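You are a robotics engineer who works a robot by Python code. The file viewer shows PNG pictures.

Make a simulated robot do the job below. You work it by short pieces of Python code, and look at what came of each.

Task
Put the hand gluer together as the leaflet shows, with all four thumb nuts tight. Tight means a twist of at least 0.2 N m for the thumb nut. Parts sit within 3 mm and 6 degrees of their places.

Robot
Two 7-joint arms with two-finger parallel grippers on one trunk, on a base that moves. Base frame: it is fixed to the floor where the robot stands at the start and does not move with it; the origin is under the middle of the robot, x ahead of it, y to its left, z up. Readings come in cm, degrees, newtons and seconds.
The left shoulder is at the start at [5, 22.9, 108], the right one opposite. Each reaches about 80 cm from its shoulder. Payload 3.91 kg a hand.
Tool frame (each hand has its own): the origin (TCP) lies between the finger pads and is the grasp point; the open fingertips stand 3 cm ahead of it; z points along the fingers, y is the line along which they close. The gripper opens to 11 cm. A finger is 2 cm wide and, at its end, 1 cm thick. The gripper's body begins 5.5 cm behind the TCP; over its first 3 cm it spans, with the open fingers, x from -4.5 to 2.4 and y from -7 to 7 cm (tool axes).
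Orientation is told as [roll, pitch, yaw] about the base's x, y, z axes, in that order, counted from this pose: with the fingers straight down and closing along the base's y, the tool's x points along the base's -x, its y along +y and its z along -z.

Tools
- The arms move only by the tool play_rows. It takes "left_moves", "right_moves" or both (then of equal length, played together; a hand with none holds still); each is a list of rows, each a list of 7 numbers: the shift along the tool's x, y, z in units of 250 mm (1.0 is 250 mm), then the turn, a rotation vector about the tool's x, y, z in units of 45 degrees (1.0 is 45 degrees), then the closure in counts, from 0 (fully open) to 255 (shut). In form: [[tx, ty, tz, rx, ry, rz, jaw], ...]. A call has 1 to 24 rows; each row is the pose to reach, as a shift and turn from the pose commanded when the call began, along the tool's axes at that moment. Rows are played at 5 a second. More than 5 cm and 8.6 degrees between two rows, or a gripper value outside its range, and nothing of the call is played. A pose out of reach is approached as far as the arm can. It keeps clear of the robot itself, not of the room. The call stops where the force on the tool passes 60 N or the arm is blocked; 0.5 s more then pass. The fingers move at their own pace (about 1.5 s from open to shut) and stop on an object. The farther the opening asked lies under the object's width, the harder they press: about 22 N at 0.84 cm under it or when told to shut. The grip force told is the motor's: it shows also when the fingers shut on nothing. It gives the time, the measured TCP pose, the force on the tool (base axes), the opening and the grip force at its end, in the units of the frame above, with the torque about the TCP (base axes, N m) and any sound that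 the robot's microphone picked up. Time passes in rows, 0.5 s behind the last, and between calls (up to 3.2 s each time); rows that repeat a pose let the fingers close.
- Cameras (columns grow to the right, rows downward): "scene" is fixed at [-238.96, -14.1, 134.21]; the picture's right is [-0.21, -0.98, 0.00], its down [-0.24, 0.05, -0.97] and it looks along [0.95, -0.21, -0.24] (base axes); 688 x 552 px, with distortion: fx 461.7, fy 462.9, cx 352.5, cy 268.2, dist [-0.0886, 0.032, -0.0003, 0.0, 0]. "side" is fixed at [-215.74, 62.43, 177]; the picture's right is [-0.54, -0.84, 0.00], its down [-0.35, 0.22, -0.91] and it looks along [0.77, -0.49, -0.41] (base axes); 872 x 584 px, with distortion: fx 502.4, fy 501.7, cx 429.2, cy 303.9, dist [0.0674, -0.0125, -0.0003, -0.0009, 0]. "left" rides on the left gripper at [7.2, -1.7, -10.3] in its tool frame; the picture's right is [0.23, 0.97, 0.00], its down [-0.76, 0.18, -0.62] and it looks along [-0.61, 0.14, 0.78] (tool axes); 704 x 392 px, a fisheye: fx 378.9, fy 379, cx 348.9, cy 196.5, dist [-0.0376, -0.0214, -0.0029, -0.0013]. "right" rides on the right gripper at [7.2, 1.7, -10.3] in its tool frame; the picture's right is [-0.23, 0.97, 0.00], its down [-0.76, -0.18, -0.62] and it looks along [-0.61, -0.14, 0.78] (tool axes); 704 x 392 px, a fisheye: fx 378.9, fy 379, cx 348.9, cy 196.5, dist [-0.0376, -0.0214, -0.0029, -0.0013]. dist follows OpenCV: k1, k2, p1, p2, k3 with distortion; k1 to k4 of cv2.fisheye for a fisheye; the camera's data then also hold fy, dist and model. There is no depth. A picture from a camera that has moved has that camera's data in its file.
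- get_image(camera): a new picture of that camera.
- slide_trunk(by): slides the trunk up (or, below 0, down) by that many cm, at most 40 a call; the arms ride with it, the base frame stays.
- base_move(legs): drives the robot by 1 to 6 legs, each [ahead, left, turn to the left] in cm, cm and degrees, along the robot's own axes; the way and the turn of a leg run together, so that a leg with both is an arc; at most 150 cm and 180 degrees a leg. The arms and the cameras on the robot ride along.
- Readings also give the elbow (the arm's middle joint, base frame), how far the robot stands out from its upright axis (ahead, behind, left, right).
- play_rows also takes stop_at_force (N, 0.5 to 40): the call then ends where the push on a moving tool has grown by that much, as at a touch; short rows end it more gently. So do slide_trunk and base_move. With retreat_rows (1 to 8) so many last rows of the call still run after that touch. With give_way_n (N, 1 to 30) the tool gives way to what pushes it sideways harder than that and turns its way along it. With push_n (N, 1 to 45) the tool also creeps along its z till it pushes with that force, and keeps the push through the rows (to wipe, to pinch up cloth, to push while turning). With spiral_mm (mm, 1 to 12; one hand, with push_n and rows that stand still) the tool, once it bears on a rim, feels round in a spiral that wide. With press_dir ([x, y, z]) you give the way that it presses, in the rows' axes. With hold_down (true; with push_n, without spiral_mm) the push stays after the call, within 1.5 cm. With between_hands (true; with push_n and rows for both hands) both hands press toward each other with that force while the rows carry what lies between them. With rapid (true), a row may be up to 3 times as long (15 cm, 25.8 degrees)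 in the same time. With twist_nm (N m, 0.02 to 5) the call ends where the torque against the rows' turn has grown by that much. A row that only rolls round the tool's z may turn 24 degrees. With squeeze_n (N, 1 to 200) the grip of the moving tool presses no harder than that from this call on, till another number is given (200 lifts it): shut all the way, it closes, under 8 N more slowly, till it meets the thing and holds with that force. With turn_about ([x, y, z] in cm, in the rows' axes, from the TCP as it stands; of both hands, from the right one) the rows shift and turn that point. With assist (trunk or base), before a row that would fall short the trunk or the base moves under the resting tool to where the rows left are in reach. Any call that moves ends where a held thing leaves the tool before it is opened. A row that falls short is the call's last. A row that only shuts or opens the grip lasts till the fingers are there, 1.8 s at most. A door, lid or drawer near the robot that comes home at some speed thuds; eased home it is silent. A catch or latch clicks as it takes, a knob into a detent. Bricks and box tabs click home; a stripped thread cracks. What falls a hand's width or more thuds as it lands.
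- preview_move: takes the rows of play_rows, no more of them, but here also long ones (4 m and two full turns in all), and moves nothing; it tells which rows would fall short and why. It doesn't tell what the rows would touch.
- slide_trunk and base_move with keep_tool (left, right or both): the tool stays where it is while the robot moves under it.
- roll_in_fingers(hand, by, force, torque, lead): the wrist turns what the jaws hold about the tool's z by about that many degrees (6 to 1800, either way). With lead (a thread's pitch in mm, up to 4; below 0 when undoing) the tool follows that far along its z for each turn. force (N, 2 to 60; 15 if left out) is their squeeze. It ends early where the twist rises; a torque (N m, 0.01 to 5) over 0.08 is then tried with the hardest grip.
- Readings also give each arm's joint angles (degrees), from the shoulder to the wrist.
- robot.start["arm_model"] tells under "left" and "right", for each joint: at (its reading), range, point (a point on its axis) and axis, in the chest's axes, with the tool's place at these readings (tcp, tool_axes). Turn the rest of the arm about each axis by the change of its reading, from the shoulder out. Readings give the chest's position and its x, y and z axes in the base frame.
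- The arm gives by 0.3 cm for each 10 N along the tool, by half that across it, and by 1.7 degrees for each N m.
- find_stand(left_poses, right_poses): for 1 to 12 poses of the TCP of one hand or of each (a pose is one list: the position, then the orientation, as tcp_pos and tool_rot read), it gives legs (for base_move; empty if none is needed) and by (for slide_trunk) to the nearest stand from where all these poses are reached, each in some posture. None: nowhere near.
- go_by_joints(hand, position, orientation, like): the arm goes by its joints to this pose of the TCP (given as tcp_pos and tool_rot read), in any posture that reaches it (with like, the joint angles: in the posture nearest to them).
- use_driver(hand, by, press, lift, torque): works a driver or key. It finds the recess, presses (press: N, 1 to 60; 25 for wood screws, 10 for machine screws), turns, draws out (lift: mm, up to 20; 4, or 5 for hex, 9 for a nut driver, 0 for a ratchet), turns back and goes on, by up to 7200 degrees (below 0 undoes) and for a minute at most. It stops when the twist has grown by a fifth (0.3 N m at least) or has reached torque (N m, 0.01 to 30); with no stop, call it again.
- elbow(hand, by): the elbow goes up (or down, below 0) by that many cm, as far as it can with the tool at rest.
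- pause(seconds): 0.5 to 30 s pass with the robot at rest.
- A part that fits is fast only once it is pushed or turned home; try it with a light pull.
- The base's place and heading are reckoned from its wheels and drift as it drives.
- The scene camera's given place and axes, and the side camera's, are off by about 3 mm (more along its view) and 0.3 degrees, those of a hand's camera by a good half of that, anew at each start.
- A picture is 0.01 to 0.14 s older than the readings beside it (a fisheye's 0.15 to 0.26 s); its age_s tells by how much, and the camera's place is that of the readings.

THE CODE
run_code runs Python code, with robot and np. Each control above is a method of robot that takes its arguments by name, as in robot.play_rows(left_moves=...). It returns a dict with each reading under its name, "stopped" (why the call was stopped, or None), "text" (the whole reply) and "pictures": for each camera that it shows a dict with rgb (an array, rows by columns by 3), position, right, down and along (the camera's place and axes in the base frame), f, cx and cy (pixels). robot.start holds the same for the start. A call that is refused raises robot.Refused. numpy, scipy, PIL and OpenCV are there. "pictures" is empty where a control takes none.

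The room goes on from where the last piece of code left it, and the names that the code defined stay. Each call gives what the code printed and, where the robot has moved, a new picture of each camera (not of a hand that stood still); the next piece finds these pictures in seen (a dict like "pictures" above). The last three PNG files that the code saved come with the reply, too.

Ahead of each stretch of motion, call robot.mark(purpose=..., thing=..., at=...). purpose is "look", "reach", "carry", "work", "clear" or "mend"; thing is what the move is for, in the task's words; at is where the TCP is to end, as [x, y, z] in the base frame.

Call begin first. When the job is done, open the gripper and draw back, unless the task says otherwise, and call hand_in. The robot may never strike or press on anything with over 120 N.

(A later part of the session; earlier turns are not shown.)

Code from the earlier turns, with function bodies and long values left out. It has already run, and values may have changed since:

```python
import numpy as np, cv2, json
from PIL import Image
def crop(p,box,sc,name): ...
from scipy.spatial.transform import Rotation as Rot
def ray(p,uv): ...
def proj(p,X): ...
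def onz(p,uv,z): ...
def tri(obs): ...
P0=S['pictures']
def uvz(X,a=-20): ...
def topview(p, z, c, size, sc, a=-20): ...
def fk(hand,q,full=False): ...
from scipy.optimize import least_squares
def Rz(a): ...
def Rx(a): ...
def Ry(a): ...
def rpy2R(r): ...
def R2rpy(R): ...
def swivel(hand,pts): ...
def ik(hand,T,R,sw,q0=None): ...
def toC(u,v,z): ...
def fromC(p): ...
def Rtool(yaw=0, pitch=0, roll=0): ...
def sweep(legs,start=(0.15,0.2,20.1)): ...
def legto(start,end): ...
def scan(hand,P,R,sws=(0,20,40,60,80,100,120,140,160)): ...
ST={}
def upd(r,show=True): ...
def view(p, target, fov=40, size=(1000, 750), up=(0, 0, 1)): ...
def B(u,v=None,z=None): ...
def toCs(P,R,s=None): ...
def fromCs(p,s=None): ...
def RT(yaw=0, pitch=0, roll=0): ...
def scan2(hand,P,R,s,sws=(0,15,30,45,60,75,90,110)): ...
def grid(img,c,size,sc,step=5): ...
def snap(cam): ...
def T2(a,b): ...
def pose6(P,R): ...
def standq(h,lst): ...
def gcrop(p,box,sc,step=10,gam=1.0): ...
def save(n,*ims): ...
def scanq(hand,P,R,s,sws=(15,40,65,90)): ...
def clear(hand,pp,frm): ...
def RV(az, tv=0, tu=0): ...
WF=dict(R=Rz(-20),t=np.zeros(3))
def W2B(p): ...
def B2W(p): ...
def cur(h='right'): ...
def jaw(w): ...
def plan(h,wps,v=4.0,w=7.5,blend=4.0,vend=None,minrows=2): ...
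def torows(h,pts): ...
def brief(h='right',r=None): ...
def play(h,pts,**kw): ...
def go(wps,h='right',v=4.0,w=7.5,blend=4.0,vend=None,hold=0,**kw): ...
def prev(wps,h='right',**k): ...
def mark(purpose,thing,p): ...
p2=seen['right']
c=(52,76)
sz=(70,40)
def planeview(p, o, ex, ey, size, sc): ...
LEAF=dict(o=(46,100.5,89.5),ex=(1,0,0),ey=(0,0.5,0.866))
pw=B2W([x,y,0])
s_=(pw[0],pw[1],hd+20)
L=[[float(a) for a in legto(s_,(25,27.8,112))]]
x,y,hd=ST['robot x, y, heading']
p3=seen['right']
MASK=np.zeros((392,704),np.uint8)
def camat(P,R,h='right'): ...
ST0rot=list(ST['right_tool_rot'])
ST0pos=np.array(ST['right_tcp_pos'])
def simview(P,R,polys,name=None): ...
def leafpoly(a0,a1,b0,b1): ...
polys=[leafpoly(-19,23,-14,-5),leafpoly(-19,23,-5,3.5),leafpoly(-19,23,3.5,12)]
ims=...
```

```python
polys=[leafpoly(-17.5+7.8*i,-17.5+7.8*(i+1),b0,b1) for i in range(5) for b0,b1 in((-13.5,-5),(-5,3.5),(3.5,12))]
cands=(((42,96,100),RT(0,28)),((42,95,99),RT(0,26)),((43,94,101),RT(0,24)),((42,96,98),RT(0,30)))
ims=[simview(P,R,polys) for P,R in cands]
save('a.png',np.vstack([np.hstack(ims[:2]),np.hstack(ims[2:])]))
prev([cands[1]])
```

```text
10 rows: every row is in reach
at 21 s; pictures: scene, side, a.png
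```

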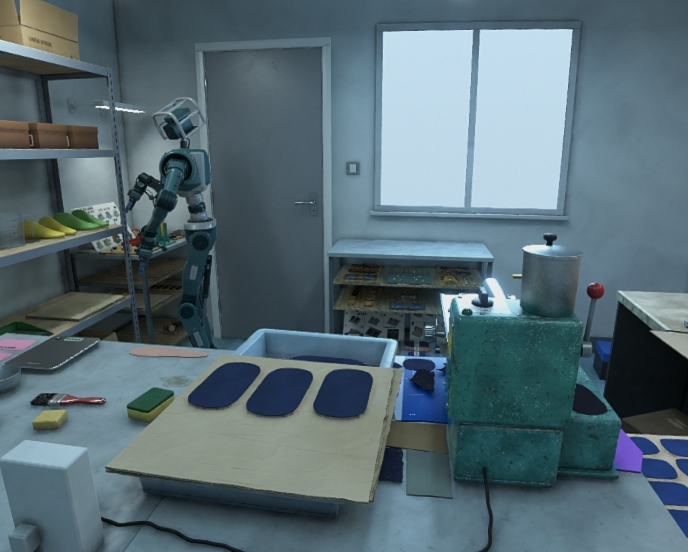

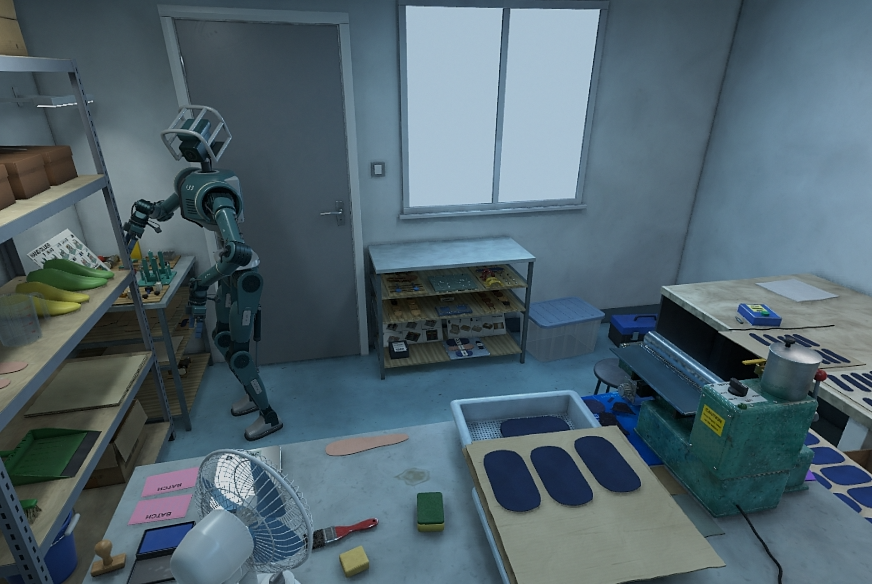

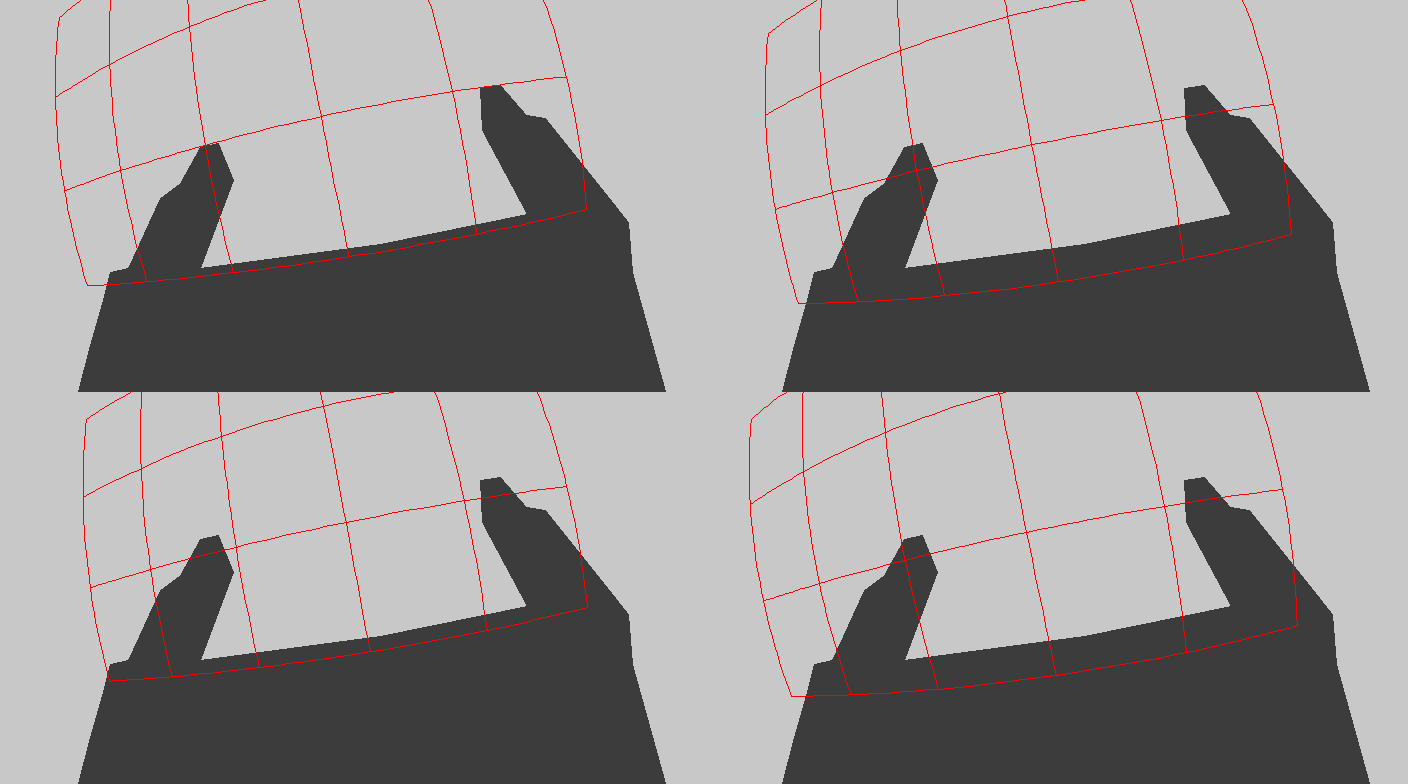

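```python
P=(42,95.5,100.5);mark('look','leaflet',P)
go([(P,RT(0,27))])
p4=snap('right')
save('b.png',planeview(p4,o=np.array(LEAF['o'])+3*np.array(LEAF['ey'])+[-5,0,0],ex=LEAF['ex'],ey=LEAF['ey'],size=(28,20),sc=50))
```

```text
t 23.0 stop None | p [ 41.82  95.45 100.46] rpy [  0.  -26.7   0.3] F [-0.9 -0.1  0.4] M [-0.02  0.02  0.02] w 11.01 g 0.0
   q [44.6, 52.3, -40.3, 87.5, 45.2, -78.9, 43.1] elbow [ 60.7  63.9 114. ] chest z 127.03
   >> right joints allow a turn about the tool's z of: [210.0, -230.0]
at 23 s; pictures: scene, right, side, b.png
```

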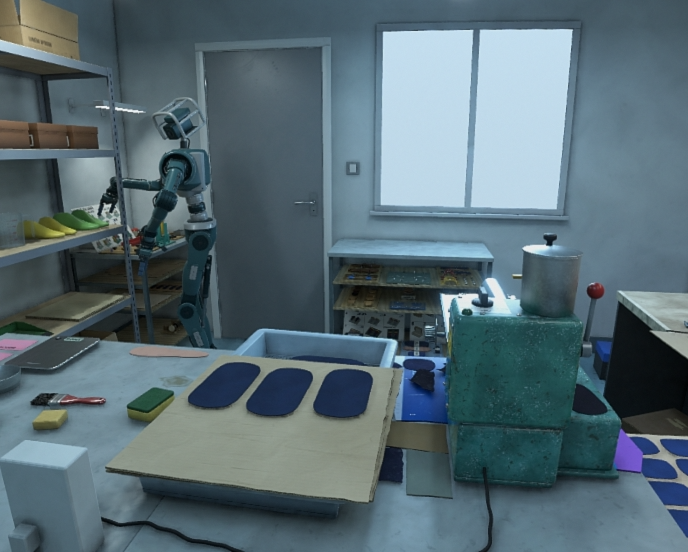

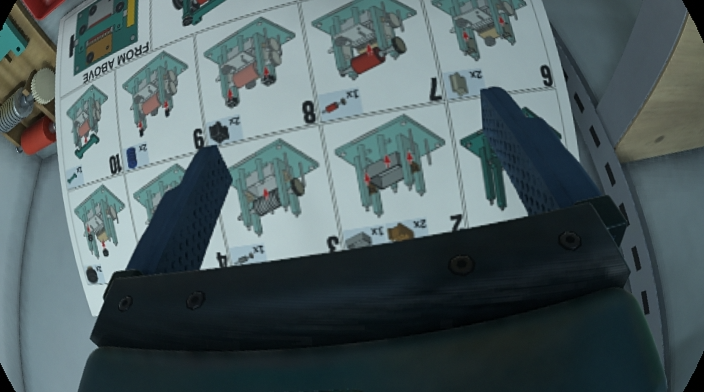

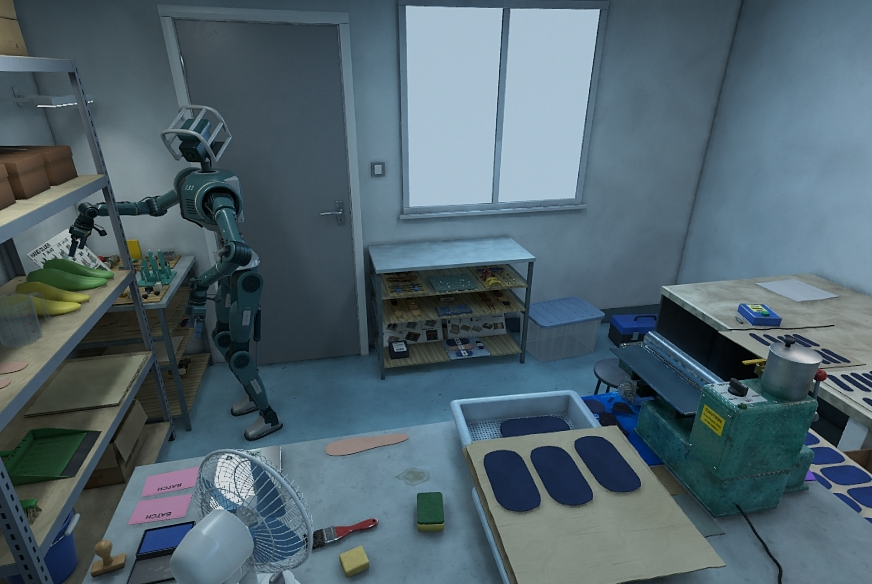

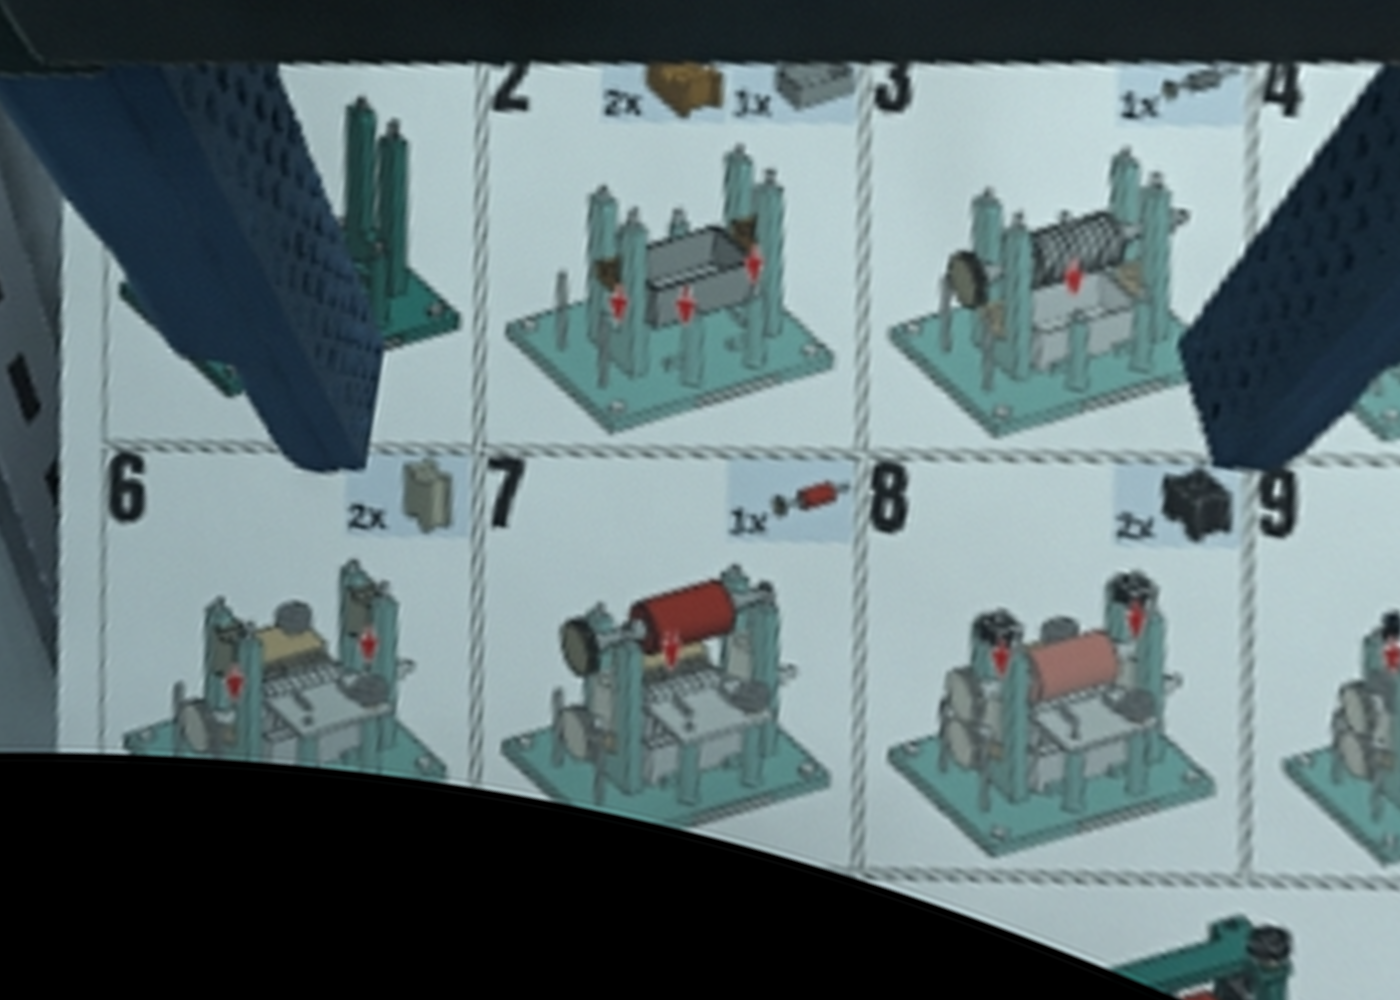

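```python
def leaf(p,a,b,size,sc): return planeview(p,o=np.array(LEAF['o'])+b*np.array(LEAF['ey'])+[a,0,0],ex=LEAF['ex'],ey=LEAF['ey'],size=size,sc=sc)
save('a.png',leaf(p4,13,-1,(22,28),40))
save('b.png',leaf(p3,12,-1,(24,28),40))
```

```text
at 23 s; pictures: a.png, b.png
```

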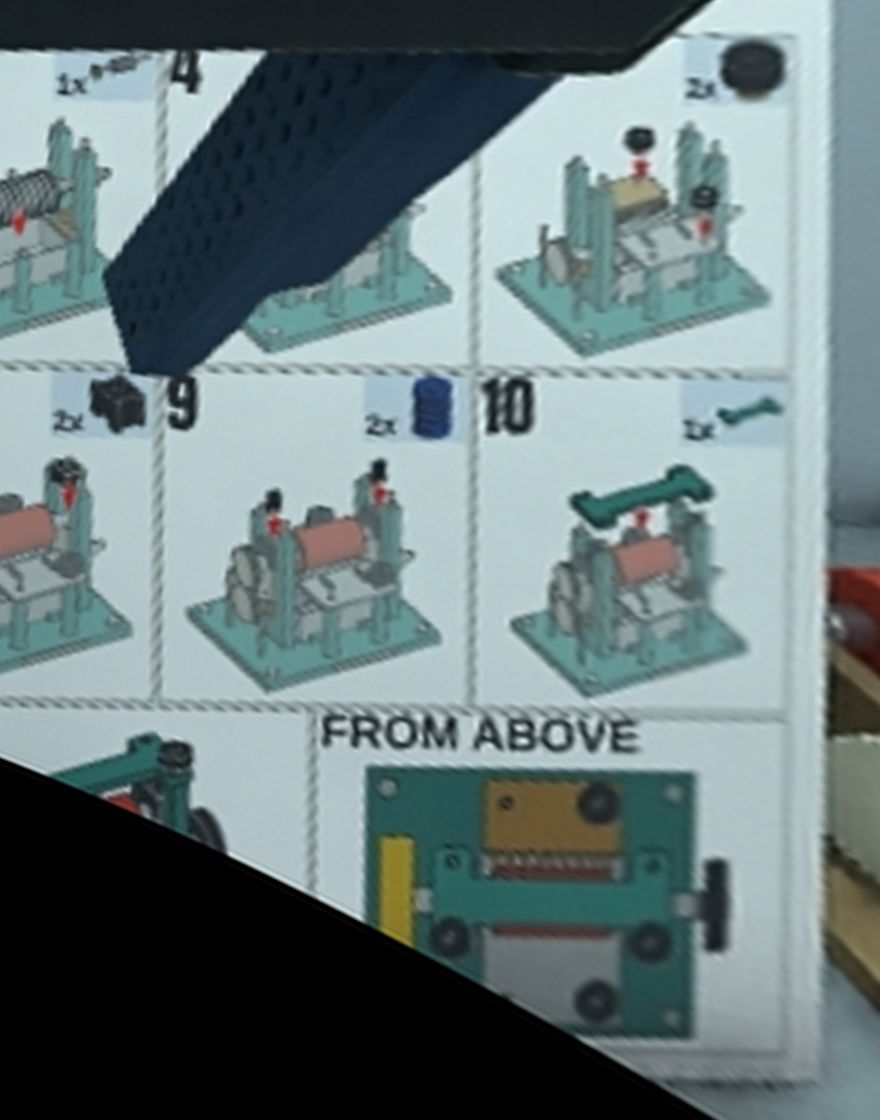

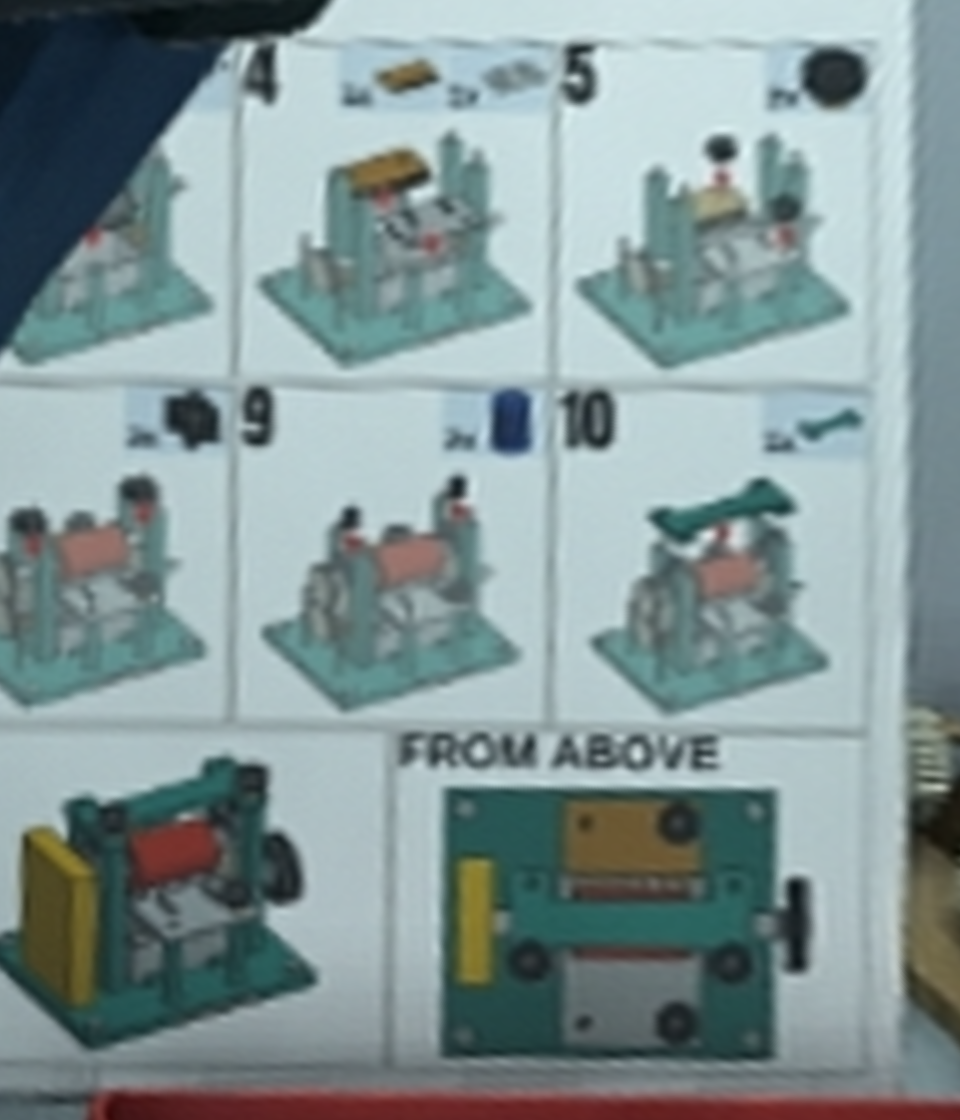

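```python
P=(54,64,99);prev([(P,RT(0,0))])
mark('look','hand gluer frame',P)
go([(P,RT(0,0))],hold=1)
p5=snap('right');IM={'p3':p3,'p4':p4,'p5':p5}
save('a.png',np.array(Image.fromarray(p5['rgb'][::-1,::-1]).resize((1408,784),Image.LANCZOS)))
```

```text
11 rows: every row is in reach
t 25.5 stop None | p [53.95 63.96 98.88] rpy [-0.3 -0.5 -0.3] F [-0.3 -0.2 -1. ] M [ 0.01  0.01 -0.02] w 11.01 g 0.0
   q [16.9, 111.8, -54.3, 136.1, 78.1, -50.2, 59.0] elbow [ 72.5  50.  137.2] chest z 127.35
   >> right joints allow a turn about the tool's z of: [110.0, -230.0]
at 26 s; pictures: scene, right, side, a.png
```

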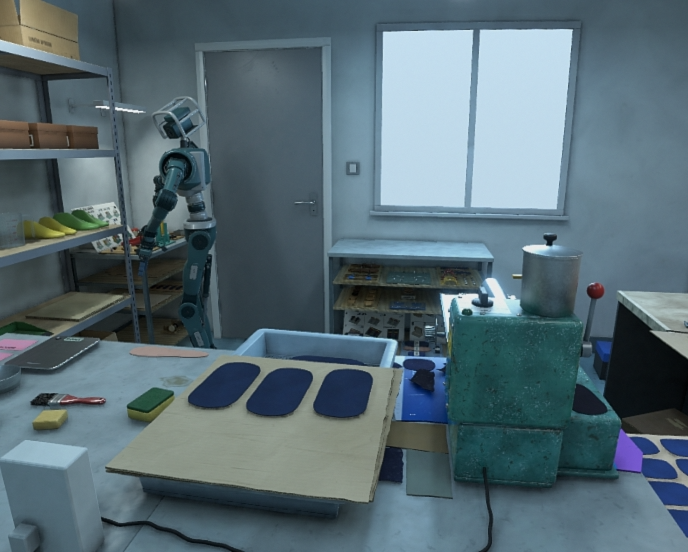

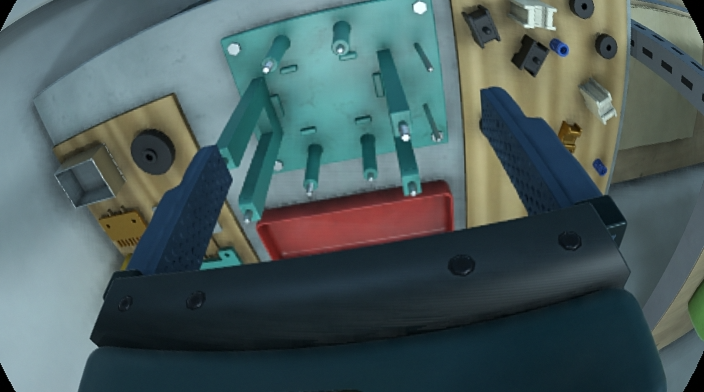

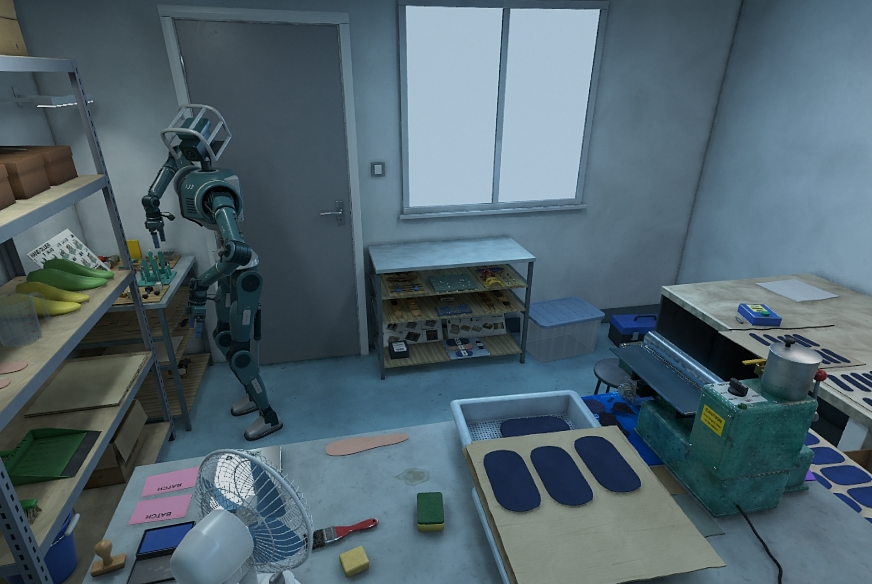

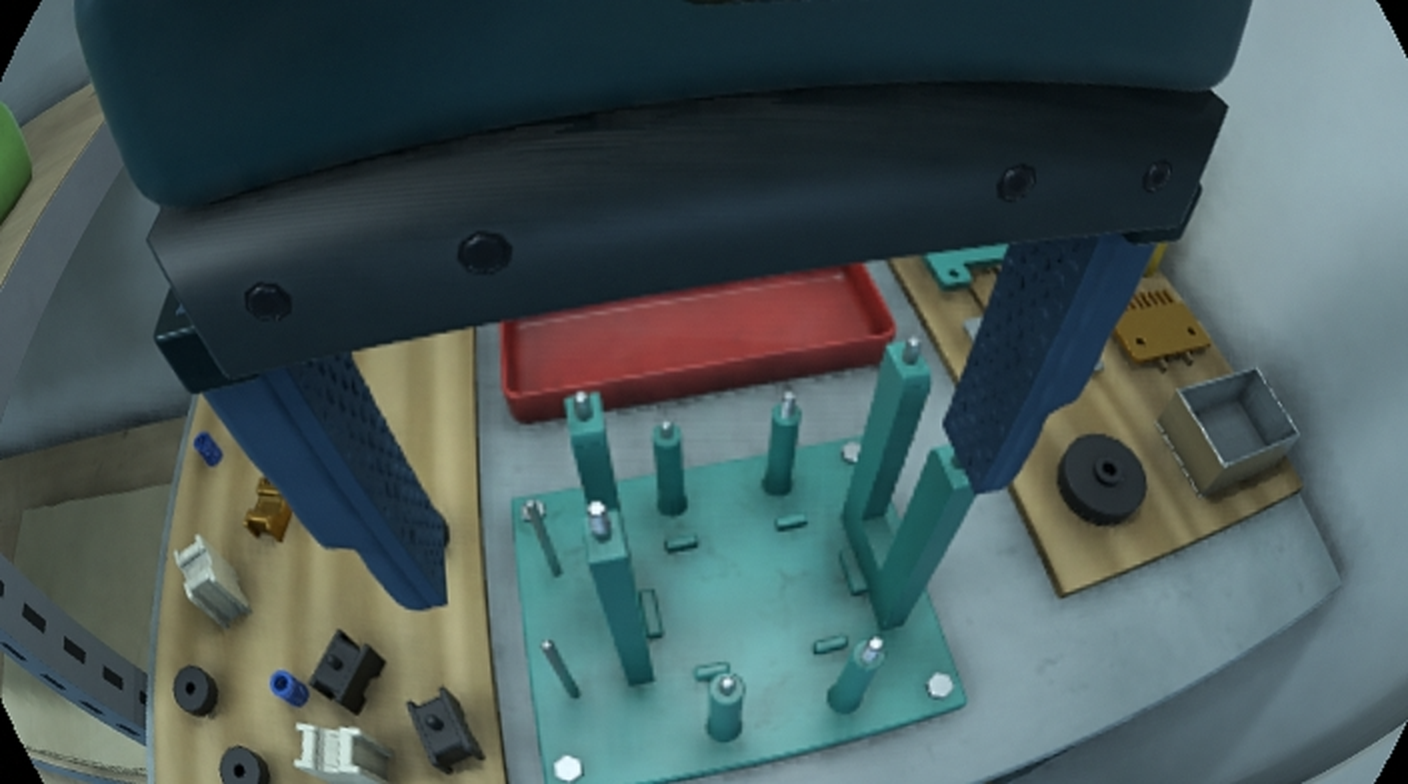

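```python
def top(p,z,c,size,sc,step=5,g=True):
    im=planeview(p,(c[0],c[1],z),(1,0,0),(0,1,0),size,sc)
    return grid(im,c,size,sc,step) if g else im
c=(34,77);sz=(22,32)
save('a.png',top(P0['left'],78,c,sz,22),top(p2,78,c,sz,22),top(p5,78,c,sz,22))
save('b.png',top(p5,77.2,(56,72),(24,22),45,2))
save('c.png',top(p5,78.5,(82,78),(26,30),30,2))
```

```text
at 26 s; pictures: a.png, b.png, c.png
```

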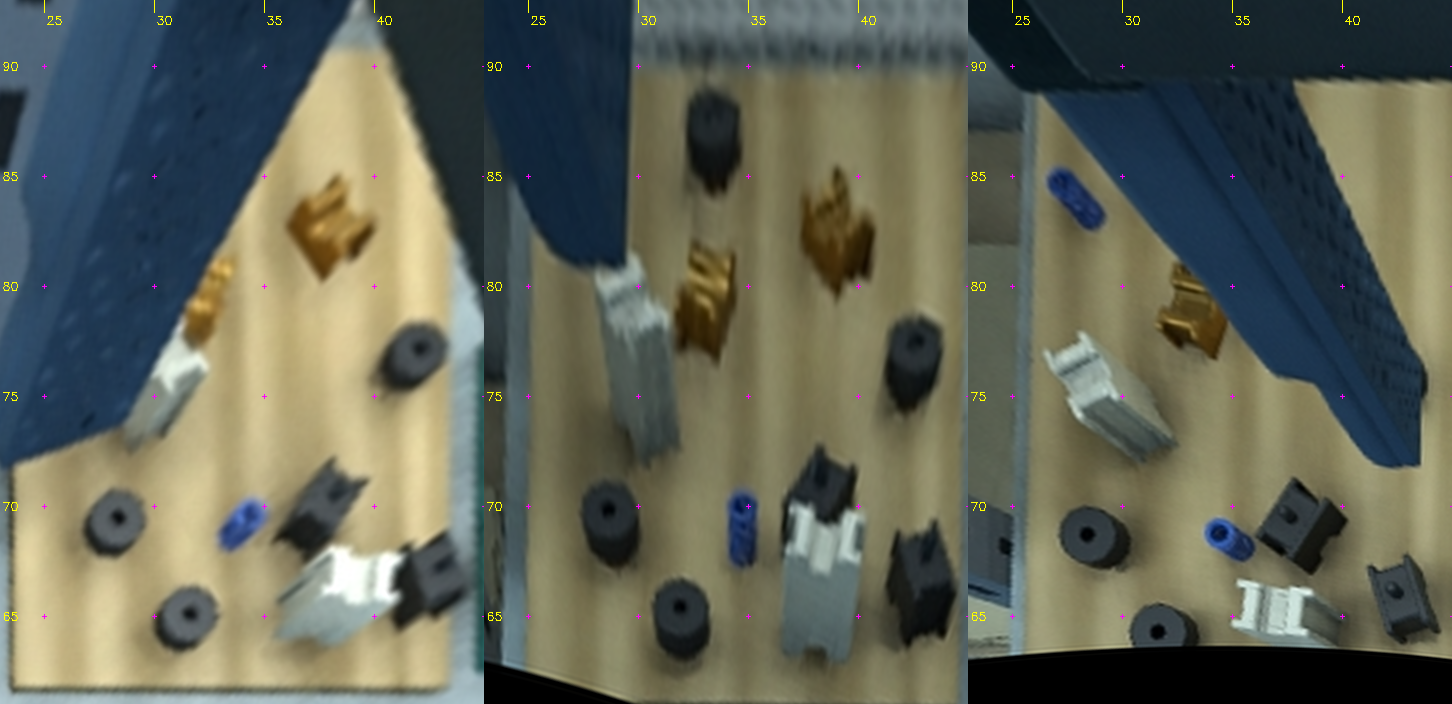

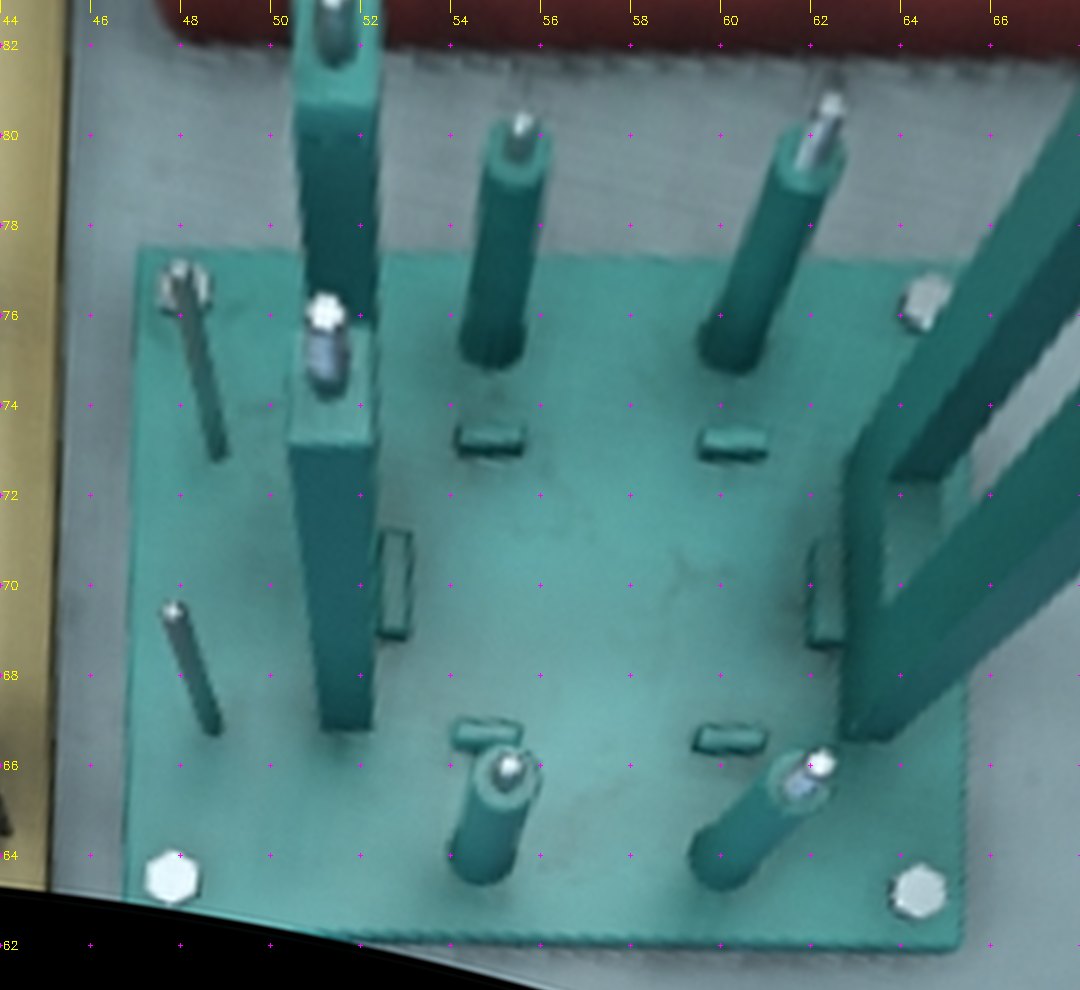

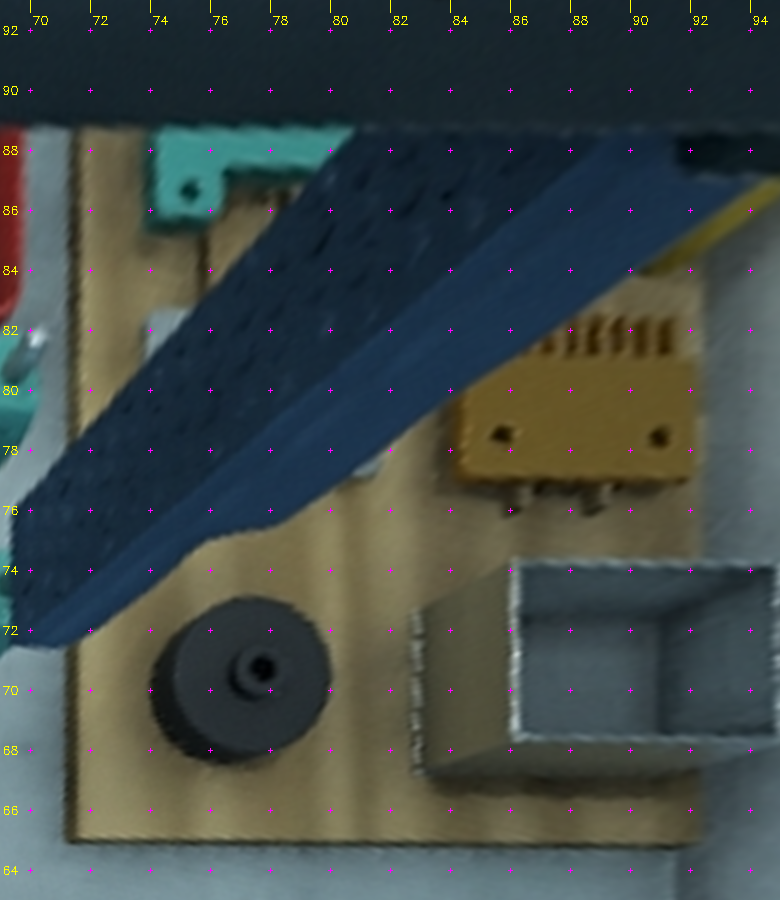

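```python
wp=[((45,74,98),RT(15),jaw(8)),((39.3,81.5,89),RT(35),jaw(6))]
prev(wp);mark('reach','bearing',(39.3,81.5,80))
go(wp,hold=1)
p6=snap('right');IM['p6']=p6
def flip(p,sc=2,box=None):
    im=Image.fromarray(p['rgb'][::-1,::-1])
    return np.array(im.resize((int(im.width*sc),int(im.height*sc)),Image.LANCZOS))
save('a.png',flip(p6))
save('b.png',top(p6,78.3,(37,81),(14,12),70,1))
```

```text
9 rows: every row is in reach
t 28.1 stop None | p [39.17 81.45 88.7 ] rpy [ 0.4  0.2 34.9] F [ 0.  -0.1 -0.6] M [ 0.04 -0.03 -0.01] w 5.96 g 0.0
   q [33.8, 51.0, -46.7, 91.9, 58.7, -85.8, 15.5] elbow [ 61.2  61.5 111.2] chest z 127.35
   >> right joints allow a turn about the tool's z of: [230.0, -190.0]
at 28 s; pictures: scene, right, side, a.png, b.png
```

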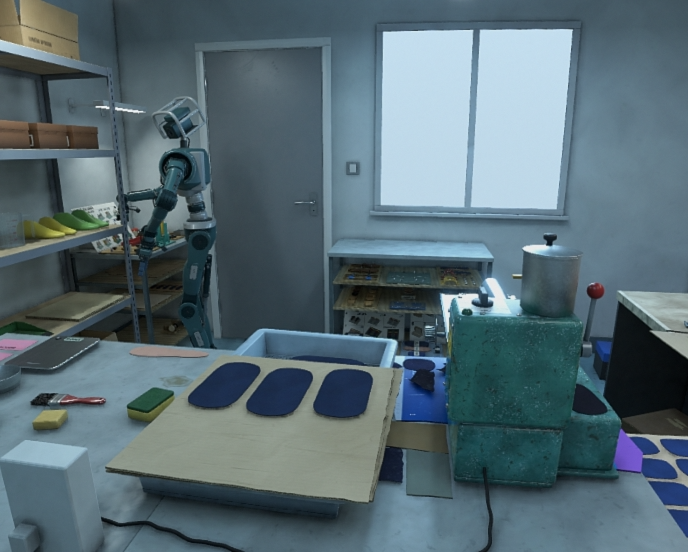

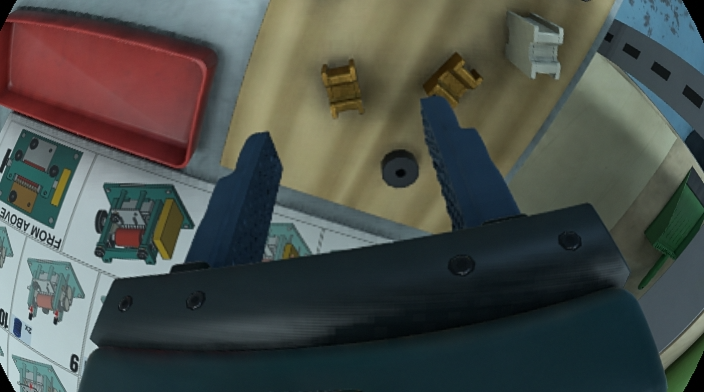

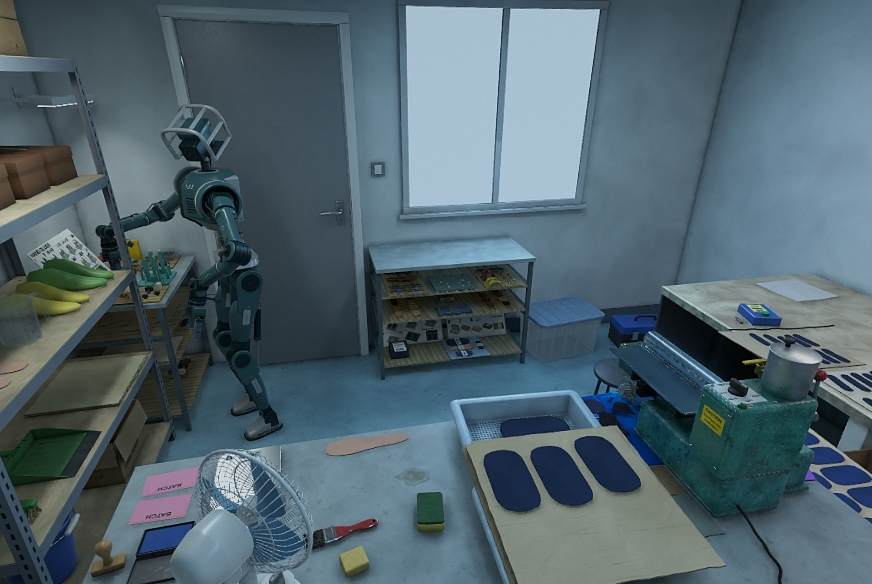

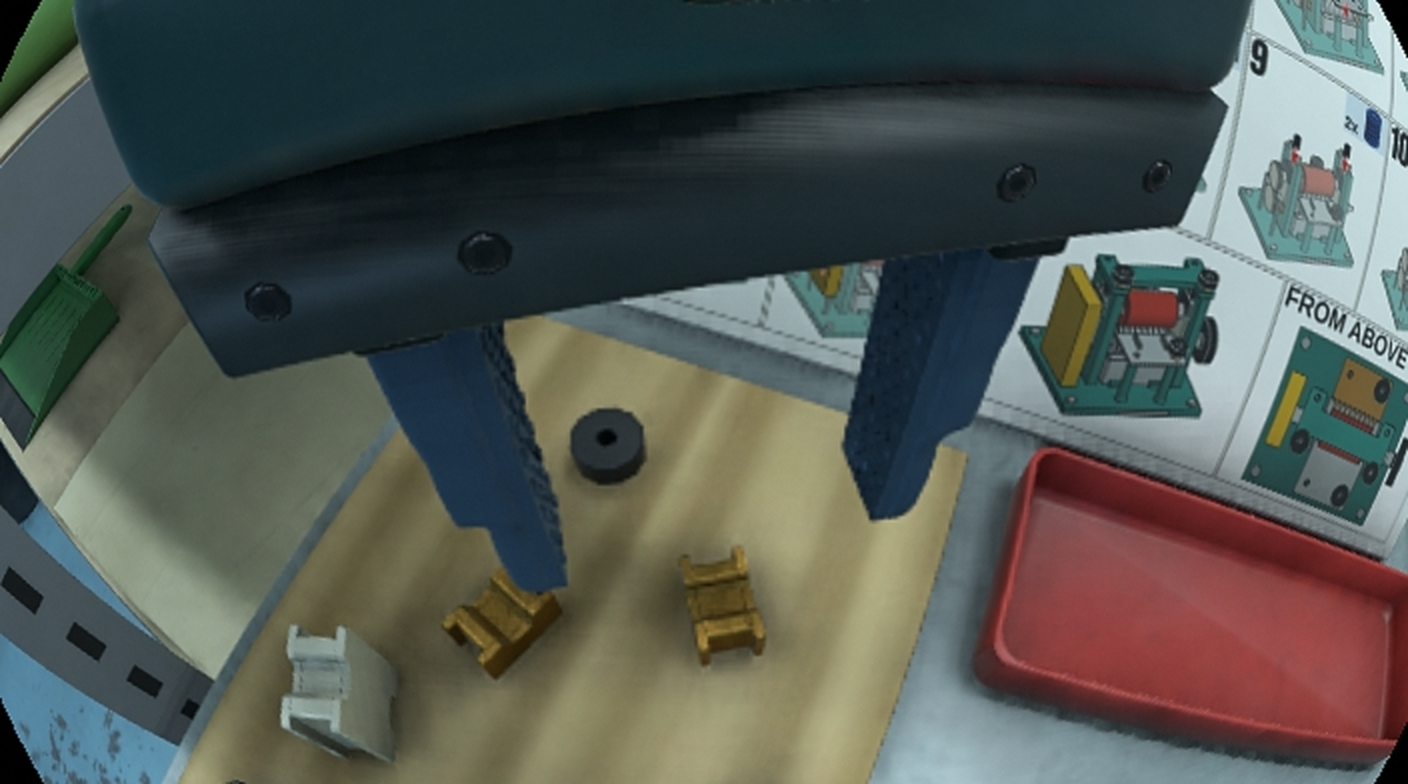

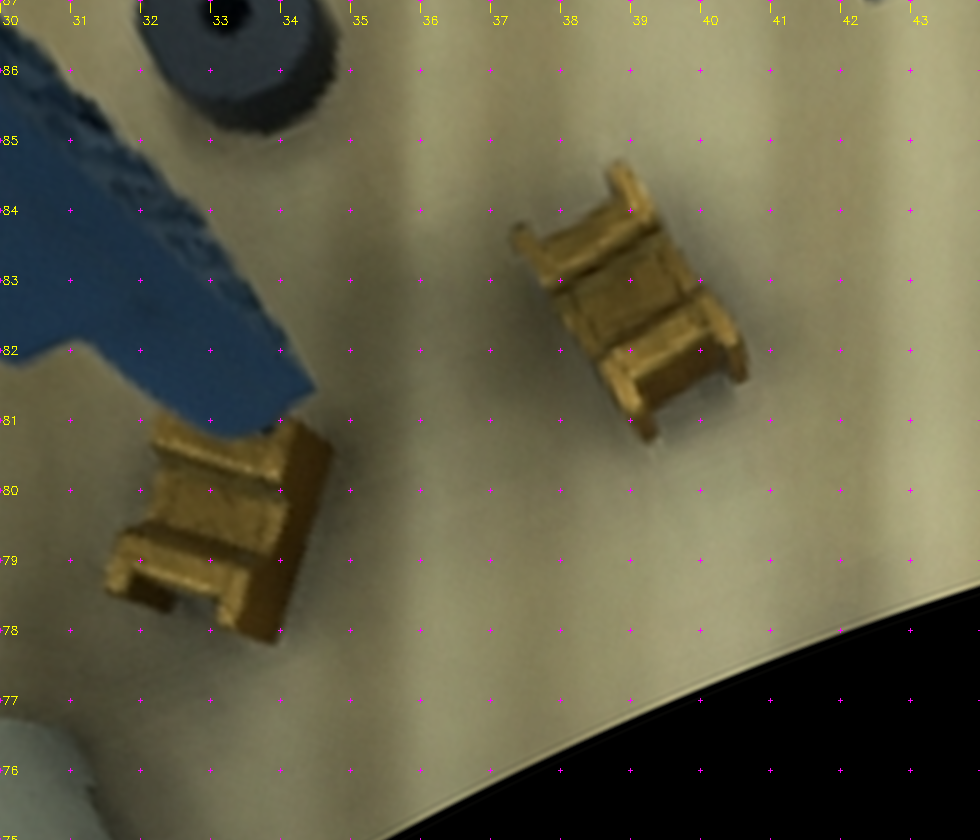

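```python
save('a.png',leaf(p6,11,-9.5,(24,10),58))
save('b.png',gcrop(p5,(170,130,250,210),8,gam=.6),gcrop(p5,(465,75,545,155),8,gam=.6))
save('c.png',gcrop(p6,(220,120,300,200),8,gam=.6),gcrop(p6,(405,85,485,165),8,gam=.6))
```

```text
at 28 s; pictures: a.png, b.png, c.png
```

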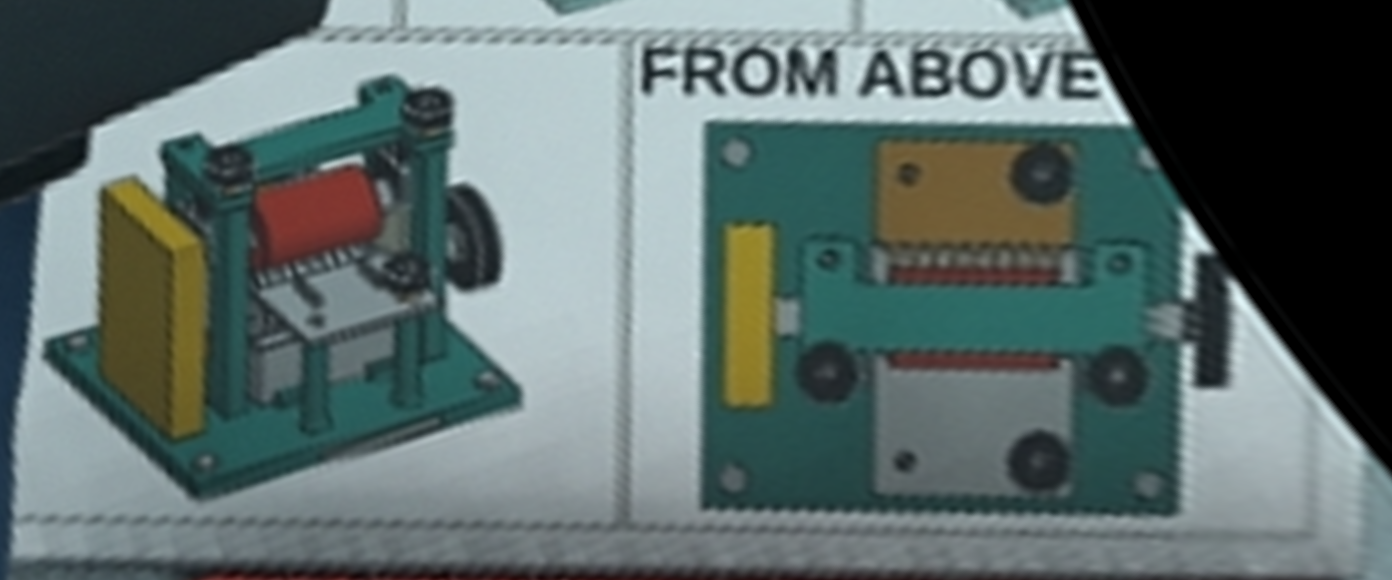

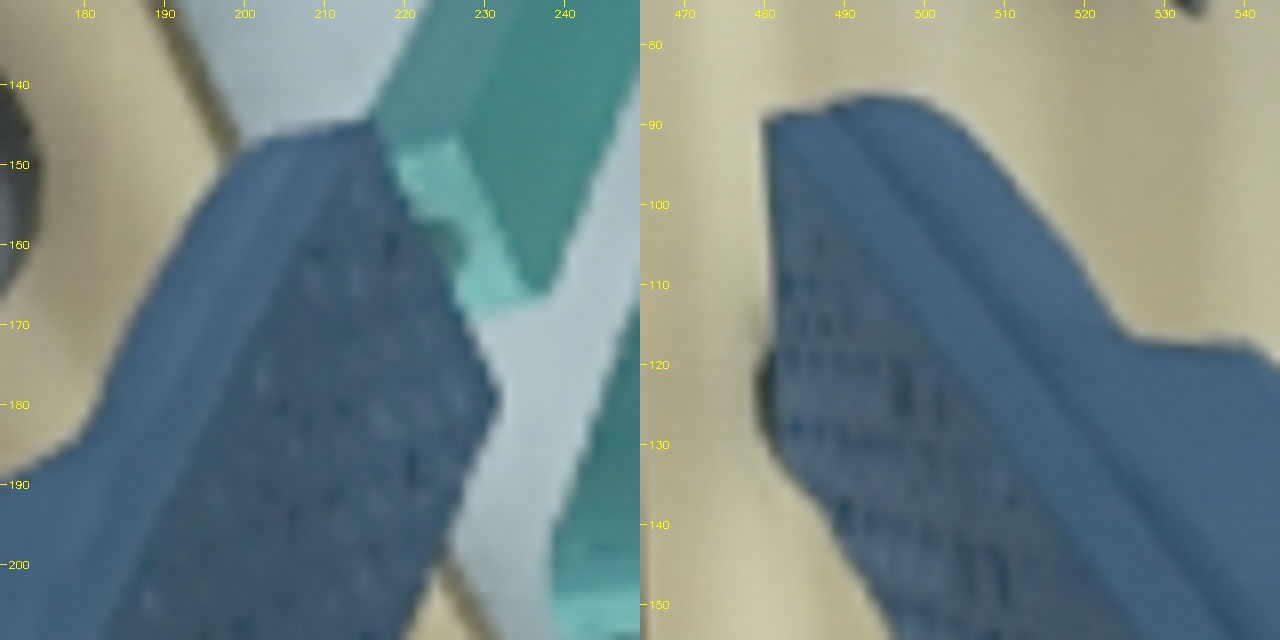

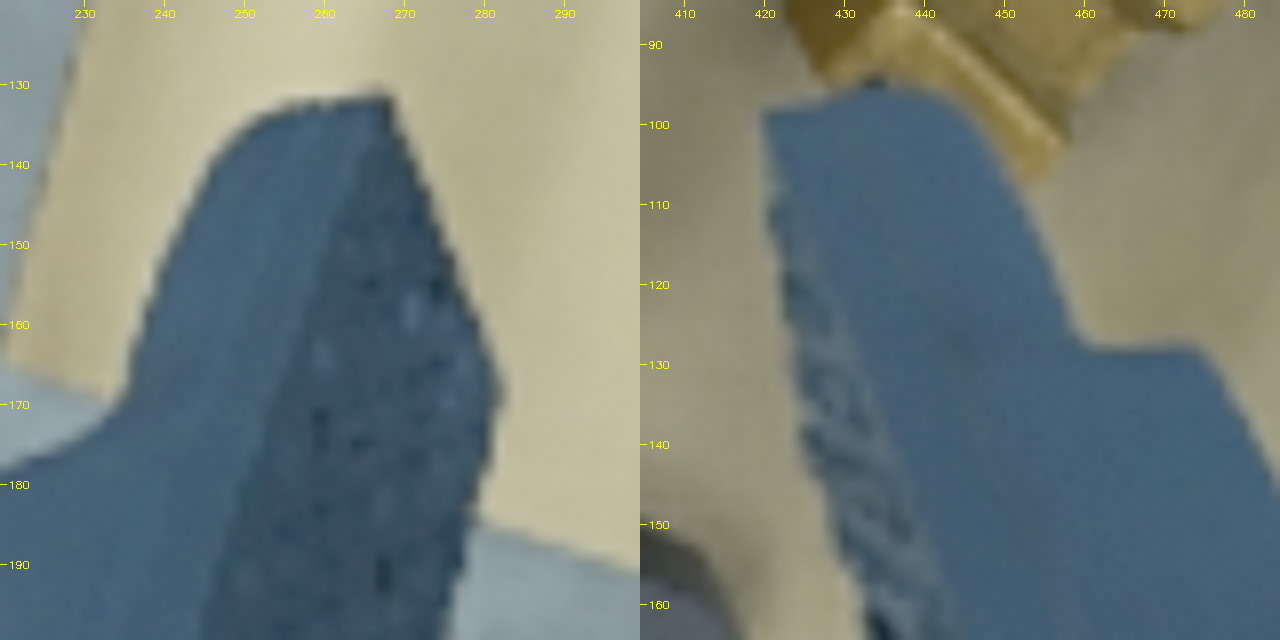

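```python
# nominal camera in tool frame (exact numbers from the readings)
def camtool(p,pos,rot):
    R=rpy2R(rot);return R.T@(p['position']-np.array(pos)),R.T@np.stack([p['right'],p['down'],p['along']],1)
ct,cR=camtool(p6,ST['right_tcp_pos'],ST['right_tool_rot']);print(np.round(ct,3).tolist(),np.round(cR,4).tolist())
ct3,cR3=camtool(p3,ST0pos,ST0rot);print(np.round(ct3,3).tolist(),np.round(cR3,4).tolist())
CT=(ct+ct3)/2;CR=Rot.from_matrix([cR,cR3]).mean().as_matrix()
def toolcam(dx=np.zeros(6)):
    M=CR@Rot.from_rotvec(np.radians(dx[3:])).as_matrix()
    p=dict(p6);p.update(position=CT+dx[:3],right=M[:,0],down=M[:,1],along=M[:,2]);return p
FO=[(-1,11.01,1,(216.2,144.2)),(-1,11.01,-1,(232,179.5)),(1,11.01,1,(479.7,89.2)),(1,11.01,-1,(481,131)),(-1,5.96,1,(268.3,131.3)),(-1,5.96,-1,(282.3,167.5)),(1,5.96,1,(419.7,98.3)),(1,5.96,-1,(425,139.5))]
def ff(x): # corner x centre, half width, z, y offset
    return np.concatenate([proj(toolcam(),[x[0]+sx*x[1],x[3]+s*(w/2+x[4]),x[2]])-np.array(uv) for s,w,sx,uv in FO])
s=least_squares(ff,[0,1,3,0,0]);print(np.round(s.x,3).tolist(),s.fun)
s=least_squares(lambda x:ff(np.r_[x,0]),[0,1,3,0]);print(np.round(s.x,3).tolist(),s.fun)
save('a.png',gcrop(p5,(545,60,625,185),7,gam=.7),gcrop(p6,(415,0,575,115),6,gam=.7))
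save('b.png',gcrop(p6,(310,45,380,125),12,5,gam=.7))
```

```text
[7.181, 1.612, -10.494] [[-0.2251, -0.7607, -0.6088], [0.9743, -0.1763, -0.1399], [-0.0009, -0.6247, 0.7809]]
[7.25, 1.652, -10.386] [[-0.2256, -0.762, -0.6071], [0.9742, -0.1781, -0.1384], [-0.0027, -0.6226, 0.7825]]
[-0.258, 0.974, 3.313, -0.143, 0.197] [-0.36 -0.16  0.31 -0.69 -0.53  0.3   0.62 -0.61 -0.35 -0.62  0.18  0.41 -0.28  0.75  0.42  0.55]
[0.056, 0.933, 2.736, -0.068] [-1.2   0.06 -0.49 -0.51  0.47  0.15  1.56 -0.76  1.12 -0.98  1.59  0.11 -1.9   1.03 -1.1   0.82]
at 28 s; pictures: a.png, b.png
```

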